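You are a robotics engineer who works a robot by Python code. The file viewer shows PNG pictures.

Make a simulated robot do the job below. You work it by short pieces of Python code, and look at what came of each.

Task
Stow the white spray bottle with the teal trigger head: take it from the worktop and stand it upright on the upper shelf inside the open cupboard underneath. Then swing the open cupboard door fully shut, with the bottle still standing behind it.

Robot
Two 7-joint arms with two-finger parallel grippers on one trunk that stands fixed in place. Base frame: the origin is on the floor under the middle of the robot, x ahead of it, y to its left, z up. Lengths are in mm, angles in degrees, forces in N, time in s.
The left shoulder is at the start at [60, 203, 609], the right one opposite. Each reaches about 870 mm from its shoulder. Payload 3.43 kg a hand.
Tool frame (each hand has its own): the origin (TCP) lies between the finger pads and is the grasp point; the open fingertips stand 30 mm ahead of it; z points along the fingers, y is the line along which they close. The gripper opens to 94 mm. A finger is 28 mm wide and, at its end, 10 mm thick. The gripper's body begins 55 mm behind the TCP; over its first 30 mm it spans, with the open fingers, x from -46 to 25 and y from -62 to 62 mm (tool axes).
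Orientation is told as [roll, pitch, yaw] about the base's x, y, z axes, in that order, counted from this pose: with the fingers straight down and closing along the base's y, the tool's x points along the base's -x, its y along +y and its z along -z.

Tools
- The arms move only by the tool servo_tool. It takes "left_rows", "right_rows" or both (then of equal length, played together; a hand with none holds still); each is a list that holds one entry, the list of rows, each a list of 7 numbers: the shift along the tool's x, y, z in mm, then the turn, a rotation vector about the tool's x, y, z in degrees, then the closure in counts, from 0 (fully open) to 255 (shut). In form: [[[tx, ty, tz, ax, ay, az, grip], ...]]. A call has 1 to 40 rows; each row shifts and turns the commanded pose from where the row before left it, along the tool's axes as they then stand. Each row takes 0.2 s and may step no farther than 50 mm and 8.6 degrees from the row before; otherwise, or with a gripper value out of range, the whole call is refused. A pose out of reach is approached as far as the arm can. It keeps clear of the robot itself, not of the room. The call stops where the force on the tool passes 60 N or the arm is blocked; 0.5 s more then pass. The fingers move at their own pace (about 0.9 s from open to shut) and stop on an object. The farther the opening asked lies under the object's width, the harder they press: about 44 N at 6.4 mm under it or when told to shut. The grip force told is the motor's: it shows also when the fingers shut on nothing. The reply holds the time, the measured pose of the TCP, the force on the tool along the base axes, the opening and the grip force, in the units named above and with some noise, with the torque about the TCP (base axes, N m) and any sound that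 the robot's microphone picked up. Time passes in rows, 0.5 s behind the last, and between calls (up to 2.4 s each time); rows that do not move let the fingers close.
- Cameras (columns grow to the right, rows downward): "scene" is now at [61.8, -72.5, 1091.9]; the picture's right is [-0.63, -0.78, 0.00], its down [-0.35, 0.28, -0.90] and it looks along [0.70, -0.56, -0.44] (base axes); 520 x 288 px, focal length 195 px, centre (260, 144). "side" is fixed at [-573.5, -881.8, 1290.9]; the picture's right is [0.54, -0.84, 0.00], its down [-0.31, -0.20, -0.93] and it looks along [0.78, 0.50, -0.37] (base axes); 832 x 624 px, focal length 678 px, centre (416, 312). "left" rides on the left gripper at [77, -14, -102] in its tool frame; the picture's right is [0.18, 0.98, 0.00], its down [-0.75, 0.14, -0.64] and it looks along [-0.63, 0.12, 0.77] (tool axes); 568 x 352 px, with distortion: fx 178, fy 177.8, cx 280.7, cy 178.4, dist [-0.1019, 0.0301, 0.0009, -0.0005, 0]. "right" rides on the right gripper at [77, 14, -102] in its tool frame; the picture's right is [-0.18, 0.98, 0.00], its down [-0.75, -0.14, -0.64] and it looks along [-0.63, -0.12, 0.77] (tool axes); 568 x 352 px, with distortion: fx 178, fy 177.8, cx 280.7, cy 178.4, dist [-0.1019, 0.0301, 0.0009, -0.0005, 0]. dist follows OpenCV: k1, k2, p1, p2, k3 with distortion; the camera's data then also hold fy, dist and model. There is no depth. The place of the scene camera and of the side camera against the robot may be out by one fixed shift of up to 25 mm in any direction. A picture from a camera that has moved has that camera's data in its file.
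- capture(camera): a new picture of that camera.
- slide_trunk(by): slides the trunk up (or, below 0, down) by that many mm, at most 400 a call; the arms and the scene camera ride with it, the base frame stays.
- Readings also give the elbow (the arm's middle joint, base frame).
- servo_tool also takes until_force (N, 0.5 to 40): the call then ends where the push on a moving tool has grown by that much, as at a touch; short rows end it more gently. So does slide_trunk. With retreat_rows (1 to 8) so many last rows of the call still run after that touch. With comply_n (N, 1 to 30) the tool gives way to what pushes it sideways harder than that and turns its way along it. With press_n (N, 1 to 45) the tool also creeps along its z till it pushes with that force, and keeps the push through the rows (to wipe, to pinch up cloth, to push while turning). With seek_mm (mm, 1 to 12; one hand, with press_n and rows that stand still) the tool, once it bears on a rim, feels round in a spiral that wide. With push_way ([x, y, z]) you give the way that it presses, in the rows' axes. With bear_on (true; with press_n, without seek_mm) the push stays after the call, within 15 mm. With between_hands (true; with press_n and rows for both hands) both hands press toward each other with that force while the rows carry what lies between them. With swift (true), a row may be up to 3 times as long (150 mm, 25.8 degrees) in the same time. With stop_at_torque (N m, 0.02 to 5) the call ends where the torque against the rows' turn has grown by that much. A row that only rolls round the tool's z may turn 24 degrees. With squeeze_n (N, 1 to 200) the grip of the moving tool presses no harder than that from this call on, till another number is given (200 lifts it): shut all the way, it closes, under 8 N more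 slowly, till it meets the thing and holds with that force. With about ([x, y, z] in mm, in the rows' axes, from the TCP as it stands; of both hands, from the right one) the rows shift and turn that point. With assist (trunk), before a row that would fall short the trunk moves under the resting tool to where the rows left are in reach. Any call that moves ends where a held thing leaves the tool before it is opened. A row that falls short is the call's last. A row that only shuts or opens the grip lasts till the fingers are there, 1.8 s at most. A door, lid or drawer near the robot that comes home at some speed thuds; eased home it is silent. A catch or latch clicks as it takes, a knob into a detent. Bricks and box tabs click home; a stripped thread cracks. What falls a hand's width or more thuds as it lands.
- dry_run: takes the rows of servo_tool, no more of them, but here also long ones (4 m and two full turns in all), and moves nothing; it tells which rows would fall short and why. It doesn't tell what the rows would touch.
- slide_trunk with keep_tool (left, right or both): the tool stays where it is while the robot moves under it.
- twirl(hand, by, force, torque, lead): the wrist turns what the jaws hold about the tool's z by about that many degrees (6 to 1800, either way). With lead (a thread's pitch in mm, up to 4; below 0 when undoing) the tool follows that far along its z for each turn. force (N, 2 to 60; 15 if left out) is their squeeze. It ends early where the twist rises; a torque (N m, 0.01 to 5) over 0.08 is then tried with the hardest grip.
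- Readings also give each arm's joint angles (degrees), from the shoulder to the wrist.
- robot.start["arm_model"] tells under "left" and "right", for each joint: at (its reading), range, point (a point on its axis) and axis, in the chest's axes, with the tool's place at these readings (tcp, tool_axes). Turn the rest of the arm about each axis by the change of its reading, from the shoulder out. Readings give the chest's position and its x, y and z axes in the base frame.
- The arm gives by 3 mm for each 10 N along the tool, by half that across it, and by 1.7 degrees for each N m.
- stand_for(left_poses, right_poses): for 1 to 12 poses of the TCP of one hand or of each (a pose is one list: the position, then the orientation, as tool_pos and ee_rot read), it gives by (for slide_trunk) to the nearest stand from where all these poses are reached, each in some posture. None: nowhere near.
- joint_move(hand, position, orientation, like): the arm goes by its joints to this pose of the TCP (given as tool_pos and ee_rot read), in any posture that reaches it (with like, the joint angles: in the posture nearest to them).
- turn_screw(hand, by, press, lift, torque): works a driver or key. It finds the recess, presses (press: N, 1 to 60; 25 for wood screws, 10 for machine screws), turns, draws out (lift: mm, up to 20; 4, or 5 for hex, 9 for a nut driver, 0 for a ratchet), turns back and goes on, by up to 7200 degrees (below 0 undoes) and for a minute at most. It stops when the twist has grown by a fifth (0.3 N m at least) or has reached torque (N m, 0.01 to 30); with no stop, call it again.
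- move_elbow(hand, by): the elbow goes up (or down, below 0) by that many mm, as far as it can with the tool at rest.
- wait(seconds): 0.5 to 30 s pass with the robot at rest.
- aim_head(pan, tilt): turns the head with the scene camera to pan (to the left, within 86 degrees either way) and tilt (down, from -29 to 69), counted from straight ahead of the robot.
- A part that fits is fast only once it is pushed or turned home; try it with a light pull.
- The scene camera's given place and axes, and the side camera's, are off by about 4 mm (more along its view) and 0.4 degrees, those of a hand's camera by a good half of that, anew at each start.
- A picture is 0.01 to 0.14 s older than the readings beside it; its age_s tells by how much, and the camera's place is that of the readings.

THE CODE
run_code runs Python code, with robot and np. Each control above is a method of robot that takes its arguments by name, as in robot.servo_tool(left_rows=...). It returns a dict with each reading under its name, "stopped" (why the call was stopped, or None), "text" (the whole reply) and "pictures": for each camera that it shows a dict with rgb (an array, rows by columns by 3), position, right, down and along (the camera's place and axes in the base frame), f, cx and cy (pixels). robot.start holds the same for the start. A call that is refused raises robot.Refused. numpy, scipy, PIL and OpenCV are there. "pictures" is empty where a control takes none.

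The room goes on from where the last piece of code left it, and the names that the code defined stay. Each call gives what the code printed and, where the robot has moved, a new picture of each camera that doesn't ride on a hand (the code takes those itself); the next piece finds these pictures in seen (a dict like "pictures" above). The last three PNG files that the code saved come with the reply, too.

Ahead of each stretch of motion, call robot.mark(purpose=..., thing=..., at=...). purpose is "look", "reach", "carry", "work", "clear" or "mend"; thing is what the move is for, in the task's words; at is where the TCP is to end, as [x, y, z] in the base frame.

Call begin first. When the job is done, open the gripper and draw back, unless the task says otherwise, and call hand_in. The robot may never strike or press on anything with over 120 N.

Request:
begin()

```text
The code runs in /workdir/runs/start0.
clock: 0.0
left_tool_pos: [426.0, 203.5, 856.4]
left_ee_rot: [0.0, 0.1, 0.1]
left_wrist_force: [1.1, -0.2, 0.1]
left_ft_torque: [-0.02, -0.01, 0.02]
left_gripper_width: 94.0
left_gripper_force: 0.1
left_joint angles: [-21.9, 9.0, 1.7, 70.5, -19.6, 107.7, 18.7]
left_elbow: [140.8, 284.7, 931.7]
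right_tool_pos: [423.2, -203.0, 857.7]
right_ee_rot: [0.0, 0.1, -0.1]
right_wrist_force: [-0.9, 0.3, 0.2]
right_ft_torque: [-0.01, 0.01, 0.0]
right_gripper_width: 93.9
right_gripper_force: 0.0
right_joint angles: [-9.8, 9.4, 16.6, 70.3, -21.7, 108.6, 20.9]
right_elbow: [145.5, -294.8, 930.4]
trunk travel left (down, up): [-164.0, 86.0]
chest position: [1.2, 0.5, 607.8]
chest axes: [[1.0, 0.0, -0.0019], [0.0, 1.0, 0.0], [0.0019, 0.0, 1.0]]
head pan, tilt: [-38.9, 26.2]
at 0 s; pictures: scene, side
```

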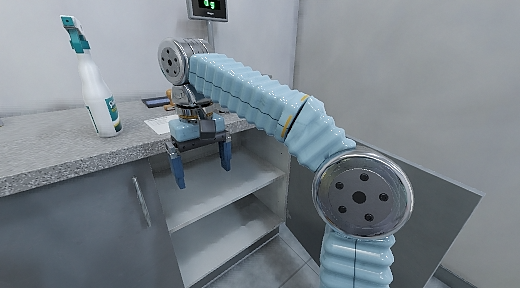

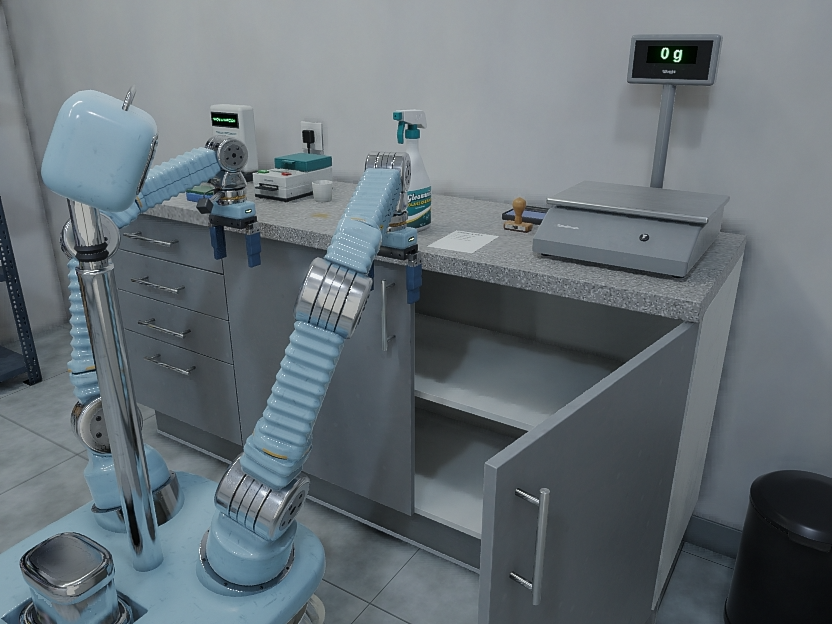

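```python
from PIL import Image
import cv2, json
print(robot.start.keys())
print(robot.start['text'])
print(json.dumps(robot.start['arm_model'],default=str))
P={}
for c in ['scene','side','left','right']:
    r=robot.capture(camera=c)
    p=r['pictures'][c]; P[c]=p
    print(c,{k:v for k,v in p.items() if k!='rgb'})
def save(p,name,scale=2,box=None):
    im=Image.fromarray(np.asarray(p['rgb'] if isinstance(p,dict) else p).astype(np.uint8))
    if box: im=im.crop(box)
    im=im.resize((int(im.width*scale),int(im.height*scale)),Image.LANCZOS); im.save(name)
save(P['scene'],'scene0.png',3)
save(P['right'],'right0.png',2)
save(P['left'],'left0.png',2)
P0=dict(P)
```

```text
dict_keys(['stopped', 'text', 'clock', 'left_tool_pos', 'left_ee_rot', 'left_wrist_force', 'left_ft_torque', 'left_gripper_width', 'left_gripper_force', 'left_joint angles', 'left_elbow', 'right_tool_pos', 'right_ee_rot', 'right_wrist_force', 'right_ft_torque', 'right_gripper_width', 'right_gripper_force', 'right_joint angles', 'right_elbow', 'trunk travel left (down, up)', 'chest position', 'chest axes', 'head pan, tilt', 'pictures', 'arm_model'])
clock: 0.0
left_tool_pos: [426.0, 203.5, 856.4]
left_ee_rot: [0.0, 0.1, 0.1]
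left_wrist_force: [1.1, -0.2, 0.1]
left_ft_torque: [-0.02, -0.01, 0.02]
left_gripper_width: 94.0
left_gripper_force: 0.1
left_joint angles: [-21.9, 9.0, 1.7, 70.5, -19.6, 107.7, 18.7]
left_elbow: [140.8, 284.7, 931.7]
right_tool_pos: [423.2, -203.0, 857.7]
right_ee_rot: [0.0, 0.1, -0.1]
right_wrist_force: [-0.9, 0.3, 0.2]
right_ft_torque: [-0.01, 0.01, 0.0]
right_gripper_width: 93.9
right_gripper_force: 0.0
right_joint angles: [-9.8, 9.4, 16.6, 70.3, -21.7, 108.6, 20.9]
right_elbow: [145.5, -294.8, 930.4]
trunk travel left (down, up): [-164.0, 86.0]
chest position: [1.2, 0.5, 607.8]
chest axes: [[1.0, 0.0, -0.0019], [0.0, 1.0, 0.0], [0.0019, 0.0, 1.0]]
head pan, tilt: [-38.9, 26.2]
{"left": {"at": [-21.87, 9.04, 1.69, 70.45, -19.58, 107.74, 18.71], "range": [[-129.0, 129.0], [-84.0, 118.0], [-147.0, 147.0], [2.0, 147.0], [-164.0, 164.0], [-115.0, 115.0], [-172.0, 172.0]], "point": [[59.1, 147.3, -150.9], [58.8, 202.8, 1.2], [73.6, 232.1, 98.8], [141.3, 284.7, 326.2], [226.6, 268.7, 390.1], [420.7, 202.9, 456.3], [420.9, 202.9, 386.3]], "axis": [[-0.0018, 0.3429, 0.9394], [0.373, 0.8718, -0.3176], [-0.144, -0.2837, -0.9481], [0.3999, 0.8596, -0.318], [-0.9012, 0.3055, -0.3075], [0.3208, 0.9471, 0.0009], [-0.003, 0.0, 1.0]], "slides": [false, false, false, false, false, false, false], "tcp": [421.3, 202.9, 251.3], "tool_axes": [[-1.0, 0.0, -0.003], [0.0, 1.0, 0.0], [0.003, 0.0, -1.0]]}, "right": {"at": [-9.76, 9.37, 16.61, 70.32, -21.74, 108.6, 20.86], "range": [[-129.0, 129.0], [-84.0, 118.0], [-147.0, 147.0], [2.0, 147.0], [-164.0, 164.0], [-115.0, 115.0], [-172.0, 172.0]], "point": [[59.1, -147.3, -150.9], [58.8, -202.8, 1.2], [75.1, -235.0, 97.6], [145.5, -292.9, 322.9], [229.8, -275.3, 387.6], [420.5, -202.9, 456.9], [420.7, -202.9, 386.9]], "axis": [[0.0018, 0.3429,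 -0.9394], [-0.1701, 0.9258, 0.3376], [0.1586, -0.3124, 0.9366], [-0.441, 0.8263, 0.3503], [0.8852, 0.336, 0.3217], [-0.3548, 0.935, -0.0004], [0.0028, 0.0006, -1.0]], "slides": [false, false, false, false, false, false, false], "tcp": [421.1, -202.8, 251.9], "tool_axes": [[-1.0, 0.0014, -0.0028], [0.0014, 1.0, 0.0006], [0.0028, 0.0006, -1.0]]}}
scene {'position': array([  61.8,  -72.5, 1091.9]), 'right': array([-0.6283, -0.778 ,  0.0012]), 'down': array([-0.3452,  0.2774, -0.8966]), 'along': array([ 0.6972, -0.5637, -0.4429]), 'f': 195.4, 'cx': 260.0, 'cy': 144.0, 'age_s': 0.022}
side {'position': array([-573.5, -881.8, 1290.9]), 'right': array([ 0.5364, -0.844 ,  0.    ]), 'down': array([-0.3141, -0.1996, -0.9282]), 'along': array([ 0.7833,  0.4979, -0.3721]), 'f': 678.4, 'cx': 416.0, 'cy': 312.0, 'age_s': 0.095}
left {'position': array([349. , 187.8, 957. ]), 'right': array([-0.1856,  0.9826, -0.0011]), 'down': array([0.7539, 0.1431, 0.6412]), 'along': array([ 0.6302,  0.1182, -0.7674]), 'f': 178.0, 'cx': 280.7, 'cy': 178.4, 'fy': 177.8, 'dist': array([-0.1019,  0.0301,  0.0009, -0.0005,  0.    ]), 'model': 'radial', 'age_s': 0.022}
right {'position': array([ 348.3, -189.4,  959.2]), 'right': array([ 0.1841,  0.9829, -0.    ]), 'down': array([ 0.7537, -0.1412,  0.6419]), 'along': array([ 0.6309, -0.1183, -0.7668]), 'f': 178.0, 'cx': 280.7, 'cy': 178.4, 'fy': 177.8, 'dist': array([-0.1019,  0.0301,  0.0009, -0.0005,  0.    ]), 'model': 'radial', 'age_s': 0.037}
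at 0 s; pictures: scene0.png, right0.png, left0.png
```

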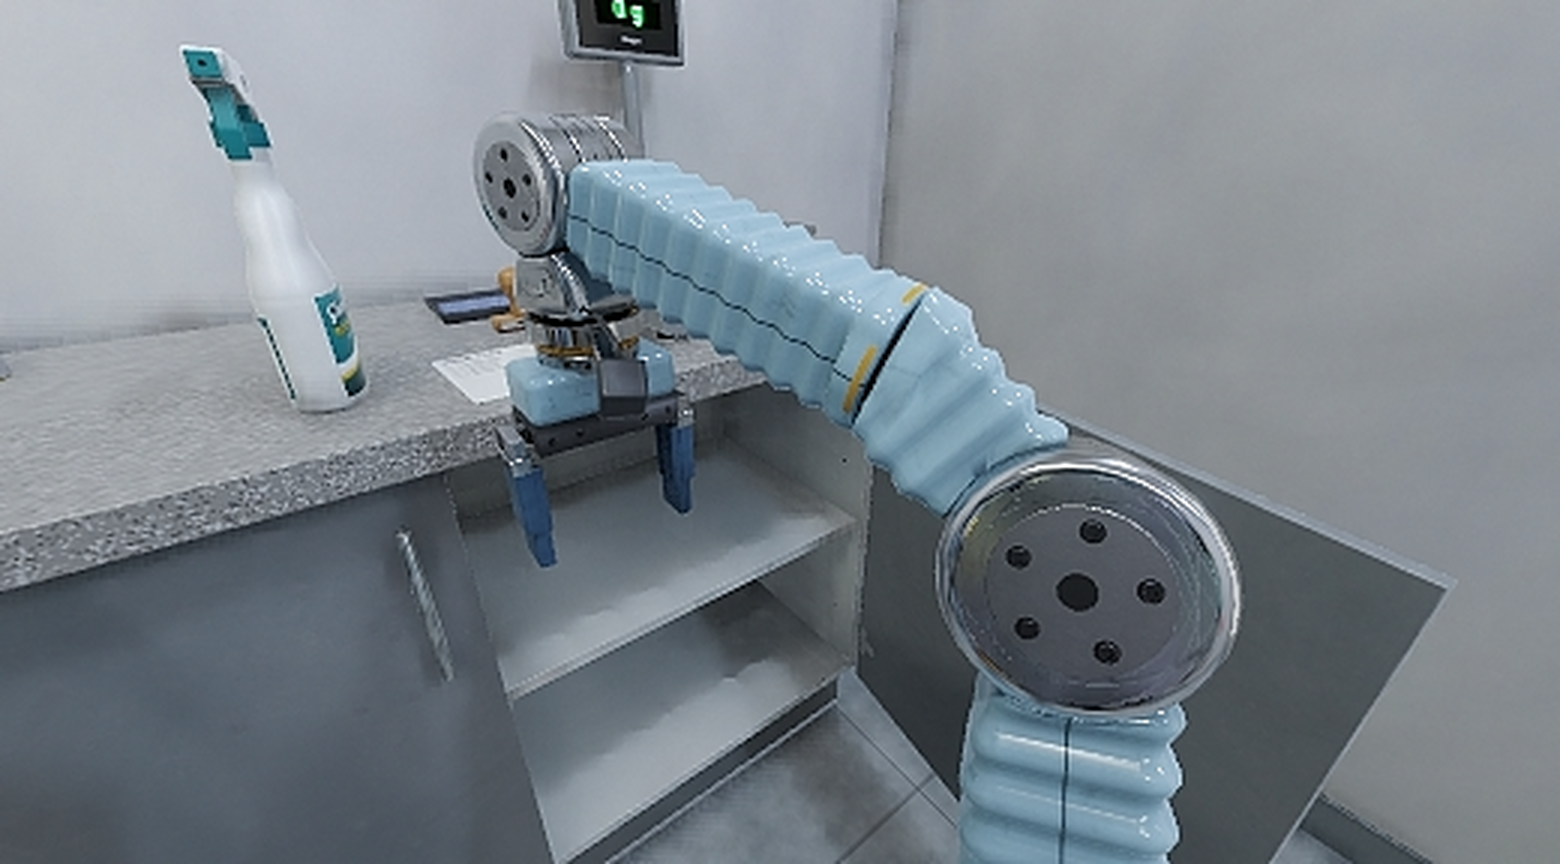

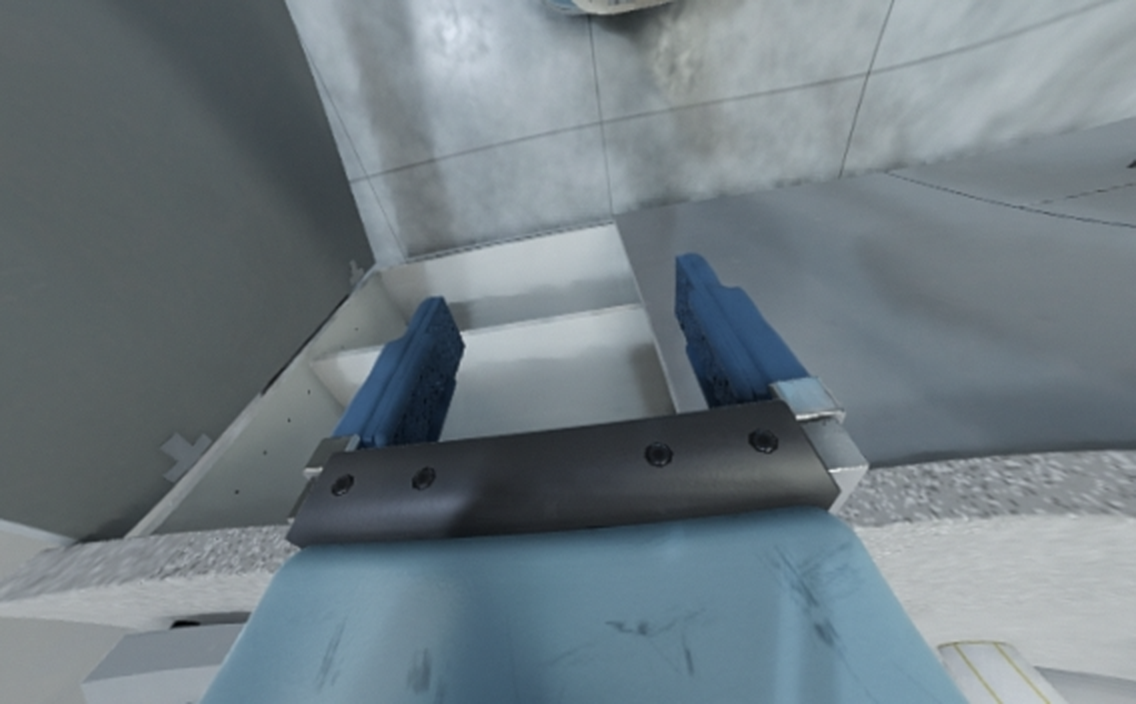

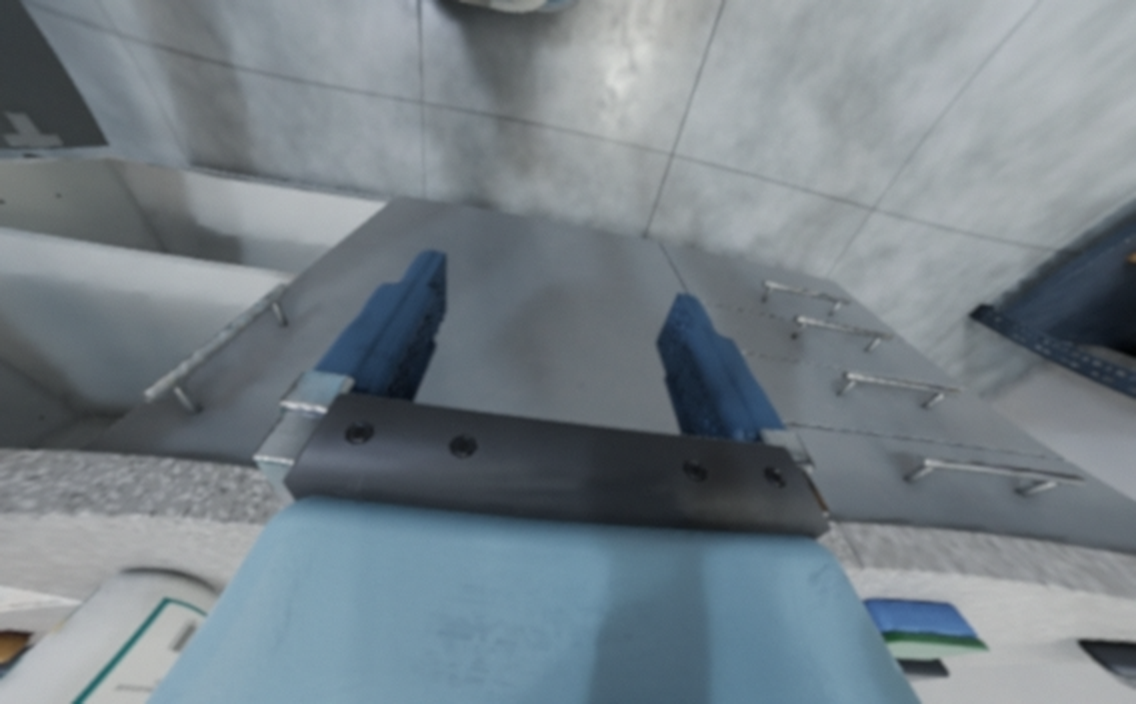

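```python
from PIL import ImageDraw
def avg(c,n=6):
    ps=[robot.capture(camera=c)['pictures'][c] for i in range(n)]
    p=dict(ps[-1]); p['rgb']=np.mean([q['rgb'].astype(float) for q in ps],0).round().astype(np.uint8)
    for k in ['position','right','down','along']: p[k]=np.mean([q[k] for q in ps],0)
    return p
A0={c:avg(c) for c in ['scene','side','left','right']}
def grid(p,name,box,scale,step=10,pts=None):
    im=Image.fromarray(p['rgb']).crop(box); im=im.resize((int(im.width*scale),int(im.height*scale)),Image.BICUBIC)
    d=ImageDraw.Draw(im)
    for x in range((box[0]//step+1)*step,box[2],step):
        X=(x-box[0])*scale; d.line([X,0,X,8],fill=(255,0,0)); d.text((X+2,8),str(x),fill=(255,0,0))
        for y in range((box[1]//step+1)*step,box[3],step):
            Y=(y-box[1])*scale; d.ellipse([X-1,Y-1,X+1,Y+1],fill=(255,0,0))
    for y in range((box[1]//step+1)*step,box[3],step):
        Y=(y-box[1])*scale; d.line([0,Y,8,Y],fill=(255,0,0)); d.text((10,Y-5),str(y),fill=(255,0,0))
    if pts is not None:
        for (u,v) in pts:
            X=(u-box[0])*scale;Y=(v-box[1])*scale; d.ellipse([X-3,Y-3,X+3,Y+3],outline=(0,255,0))
    im.save(name)
grid(A0['side'],'a.png',(350,90,530,290),6)
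grid(A0['scene'],'b.png',(40,0,180,160),7)
grid(A0['side'],'c.png',(380,220,780,624),3,20)
print(robot.capture(camera='side')['text'])
```

```text
taken
at 0 s; pictures: a.png, b.png, c.png
```

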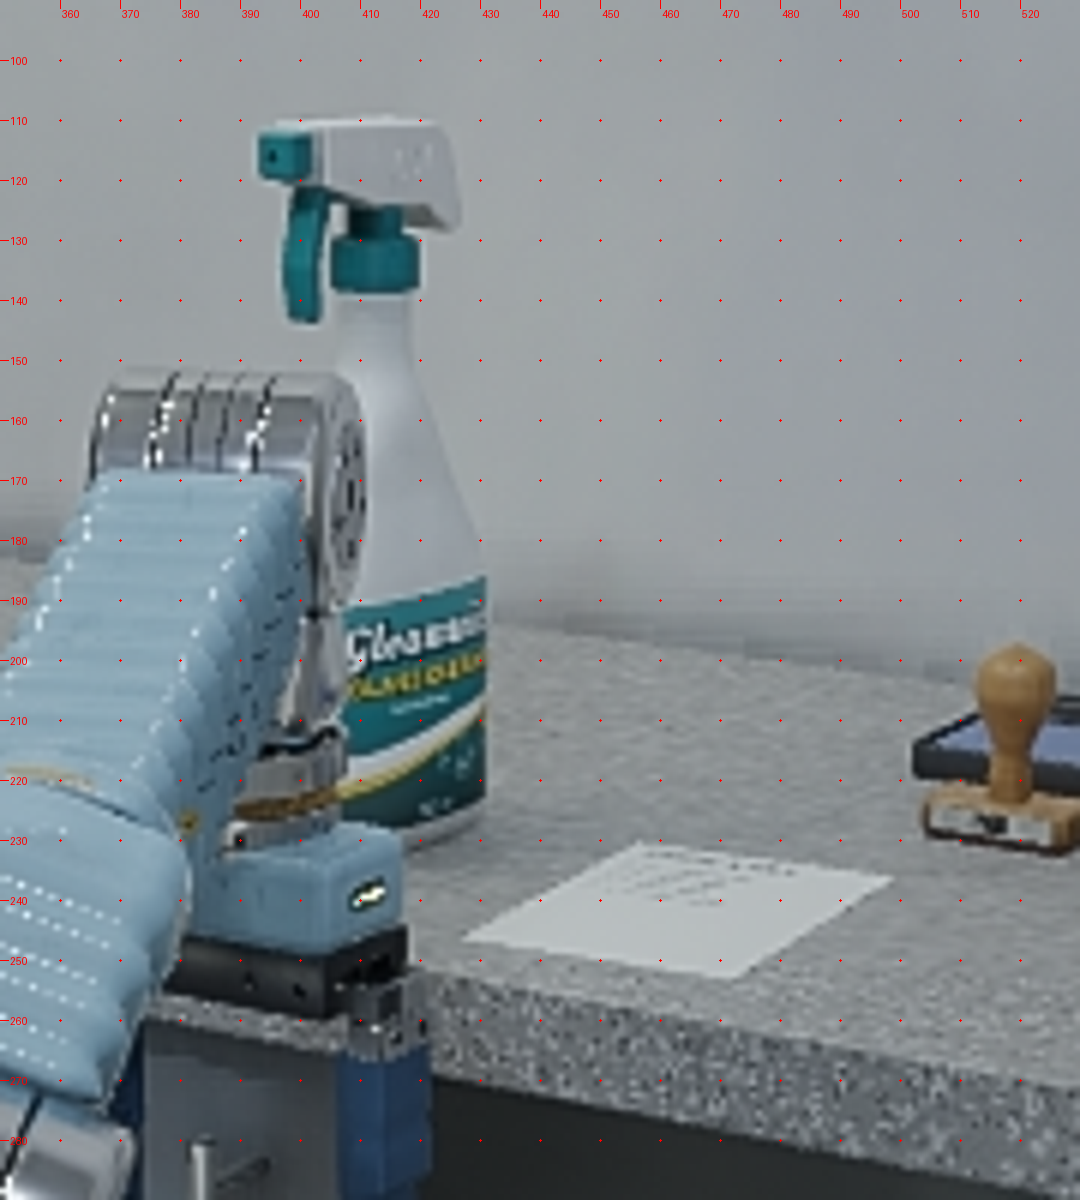

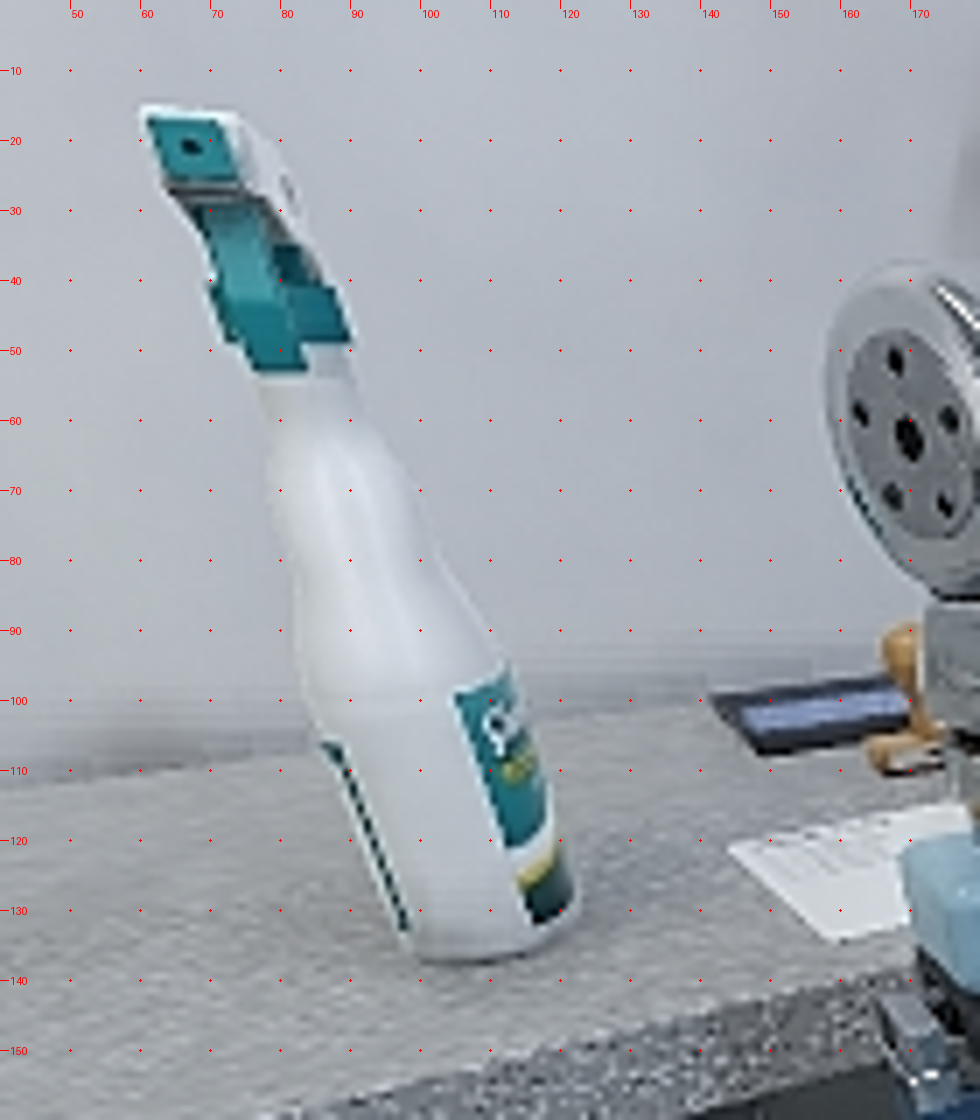

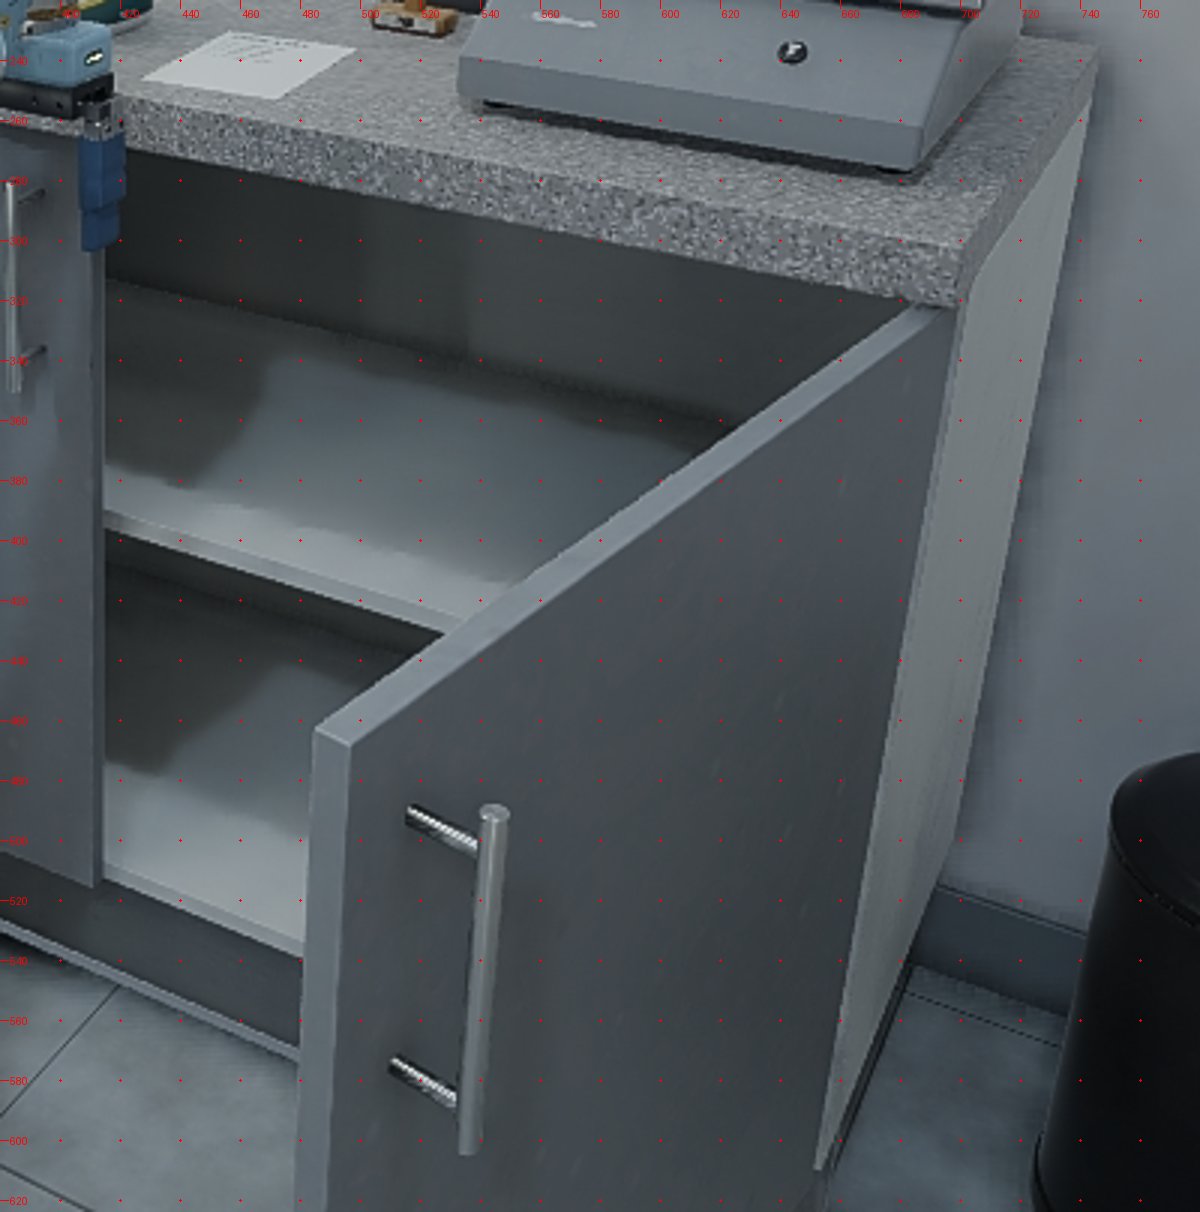

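```python
grid(A0['scene'],'a.png',(120,100,330,288),6)
grid(A0['right'],'b.png',(0,80,360,352),4,20)
grid(A0['left'],'c.png',(0,50,260,352),4,20)
```

```text
at 0 s; pictures: a.png, b.png, c.png
```

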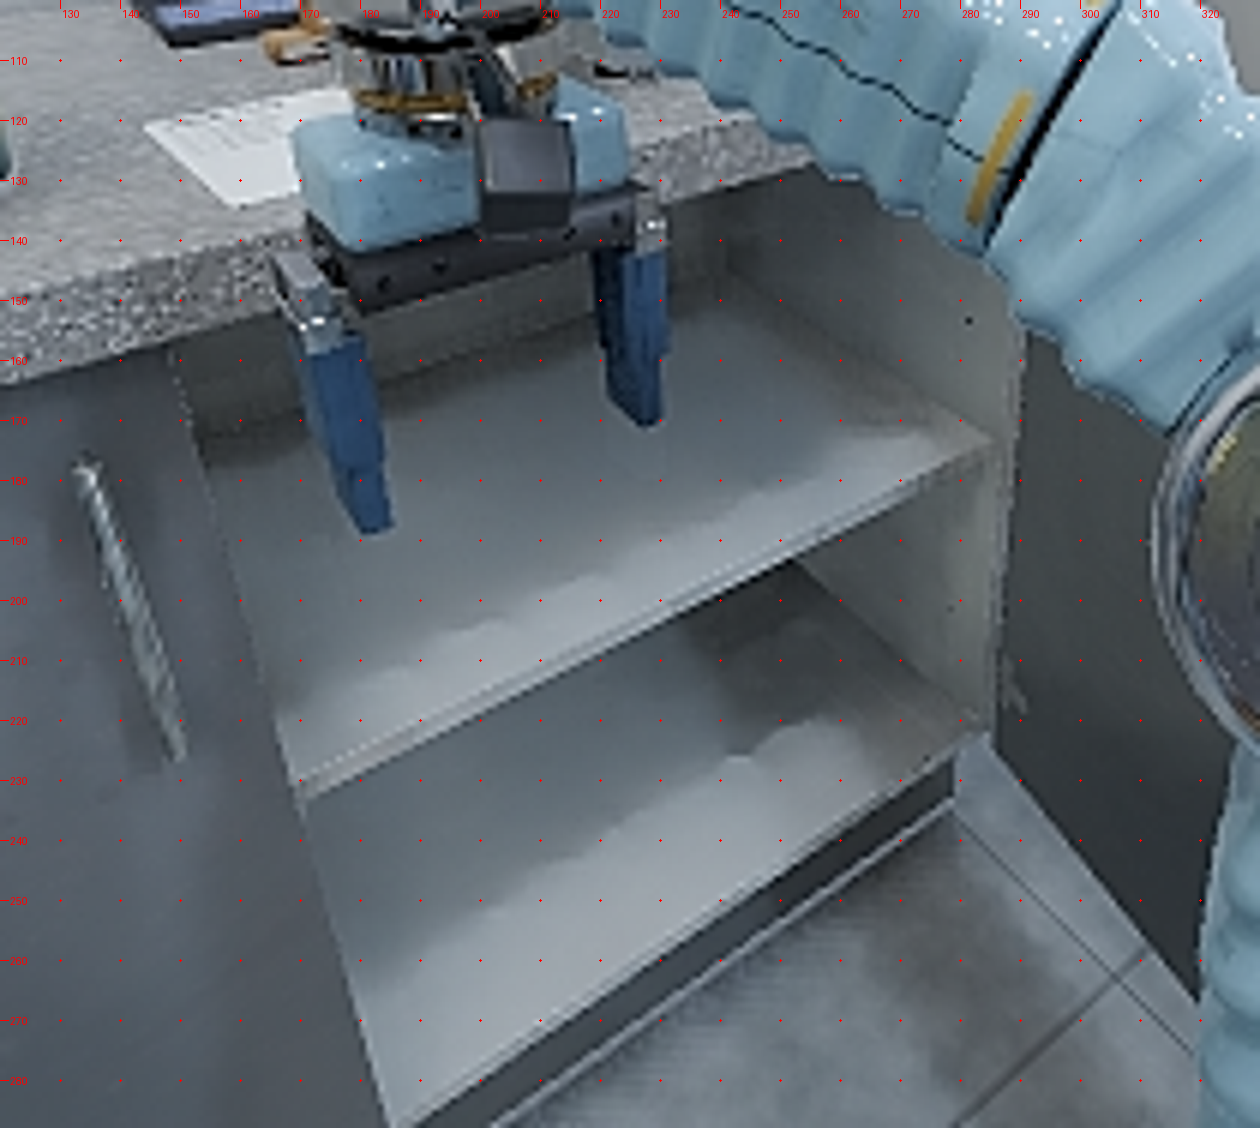

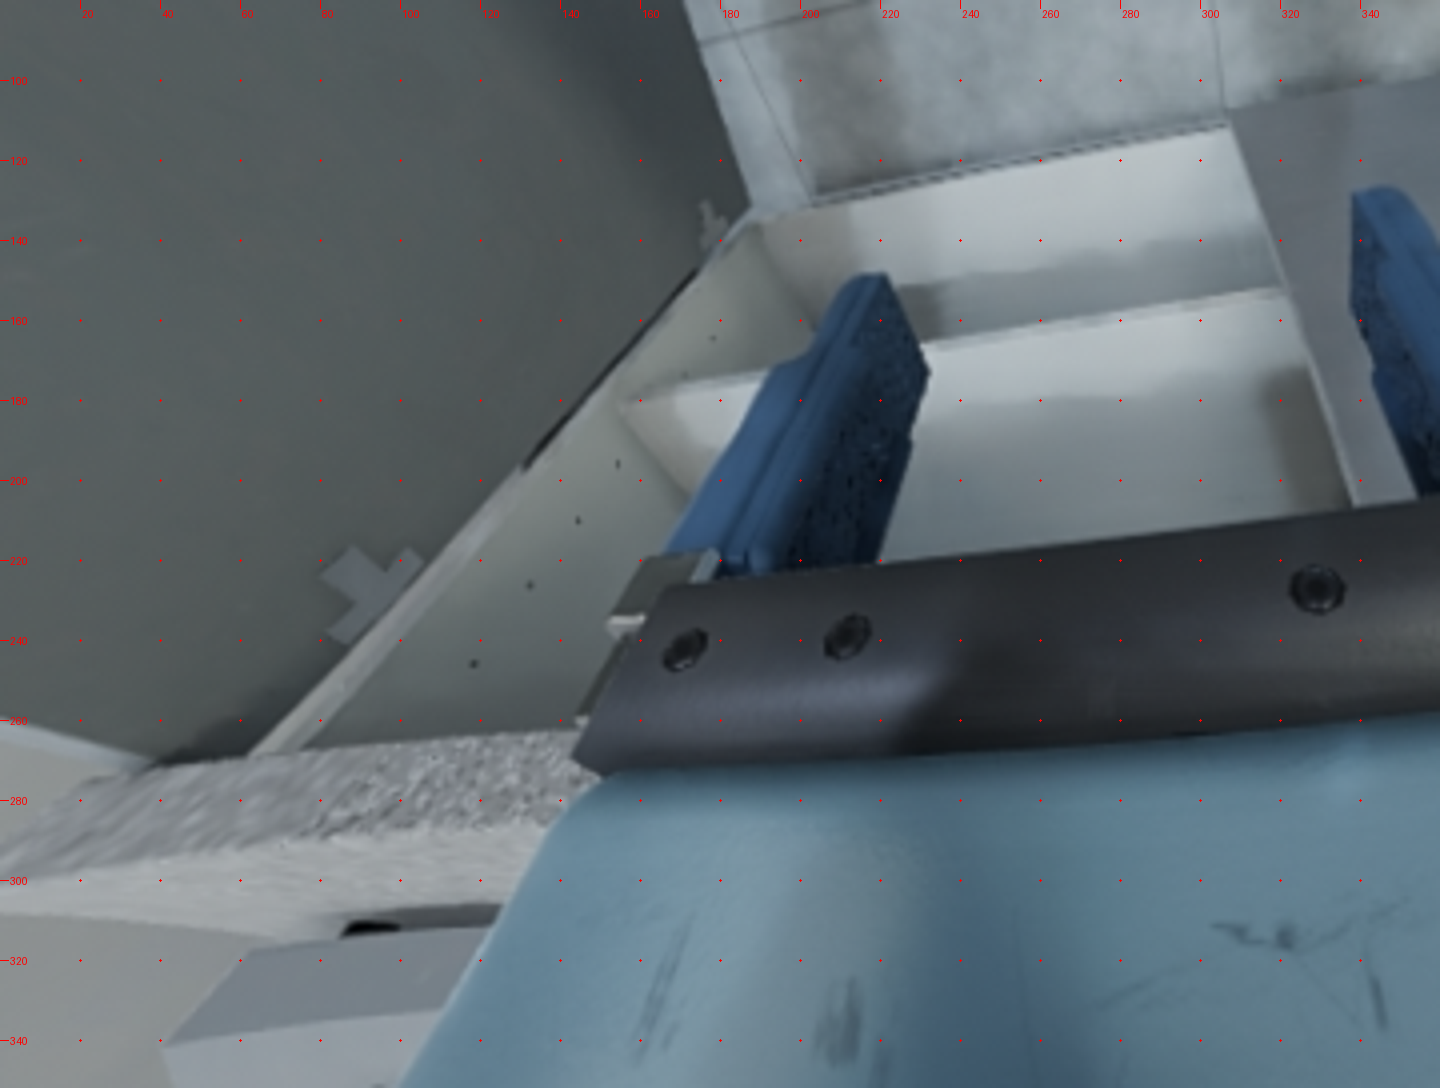

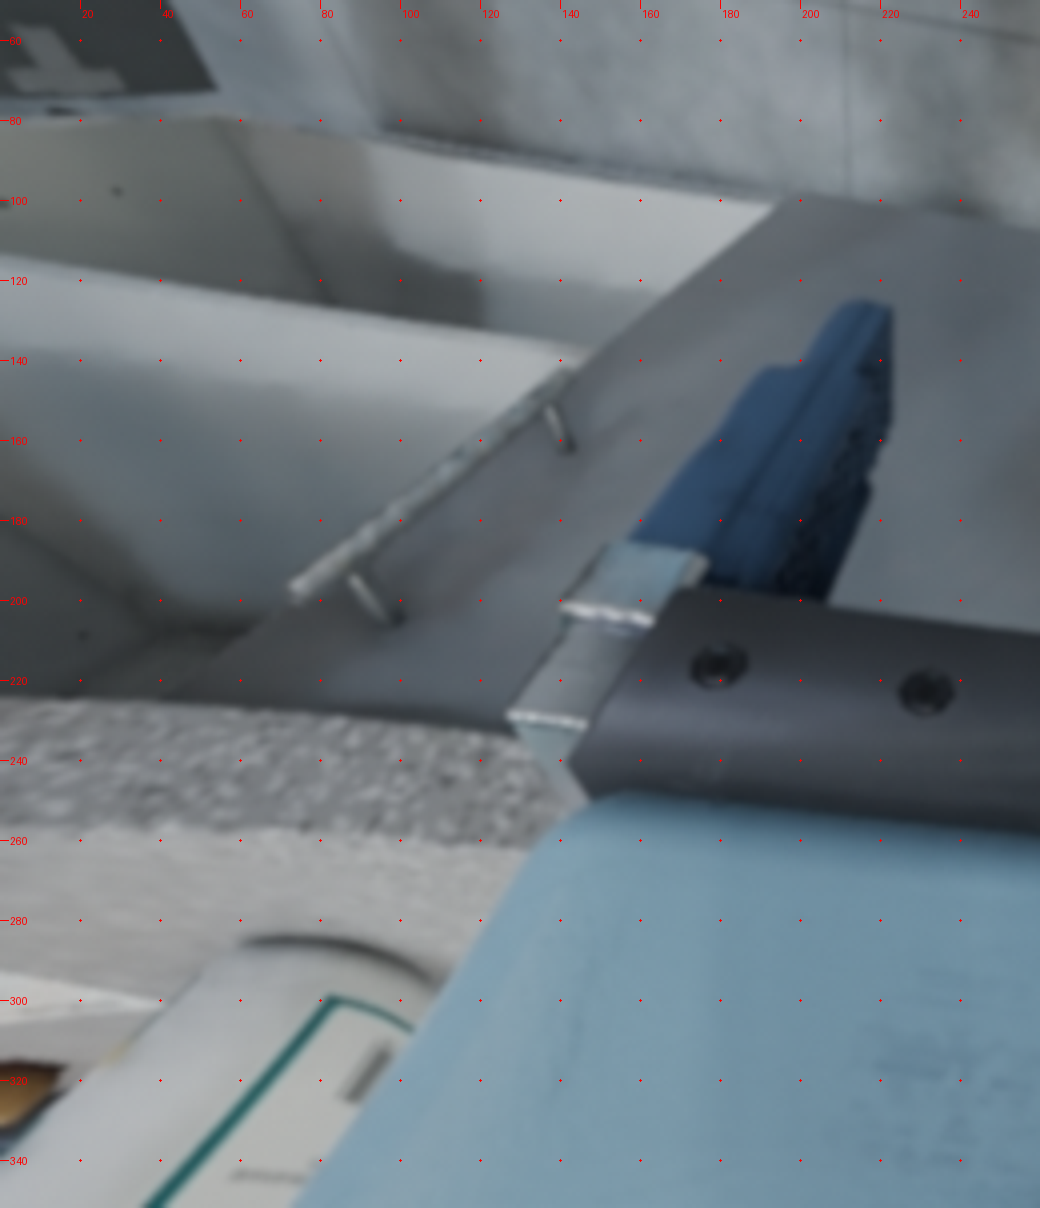

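```python
grid(A0['scene'],'a.png',(330,120,520,288),6)
grid(A0['side'],'b.png',(190,170,440,360),5,10)
grid(A0['right'],'c.png',(280,50,568,352),4,20)
```

```text
at 0 s; pictures: a.png, b.png, c.png
```

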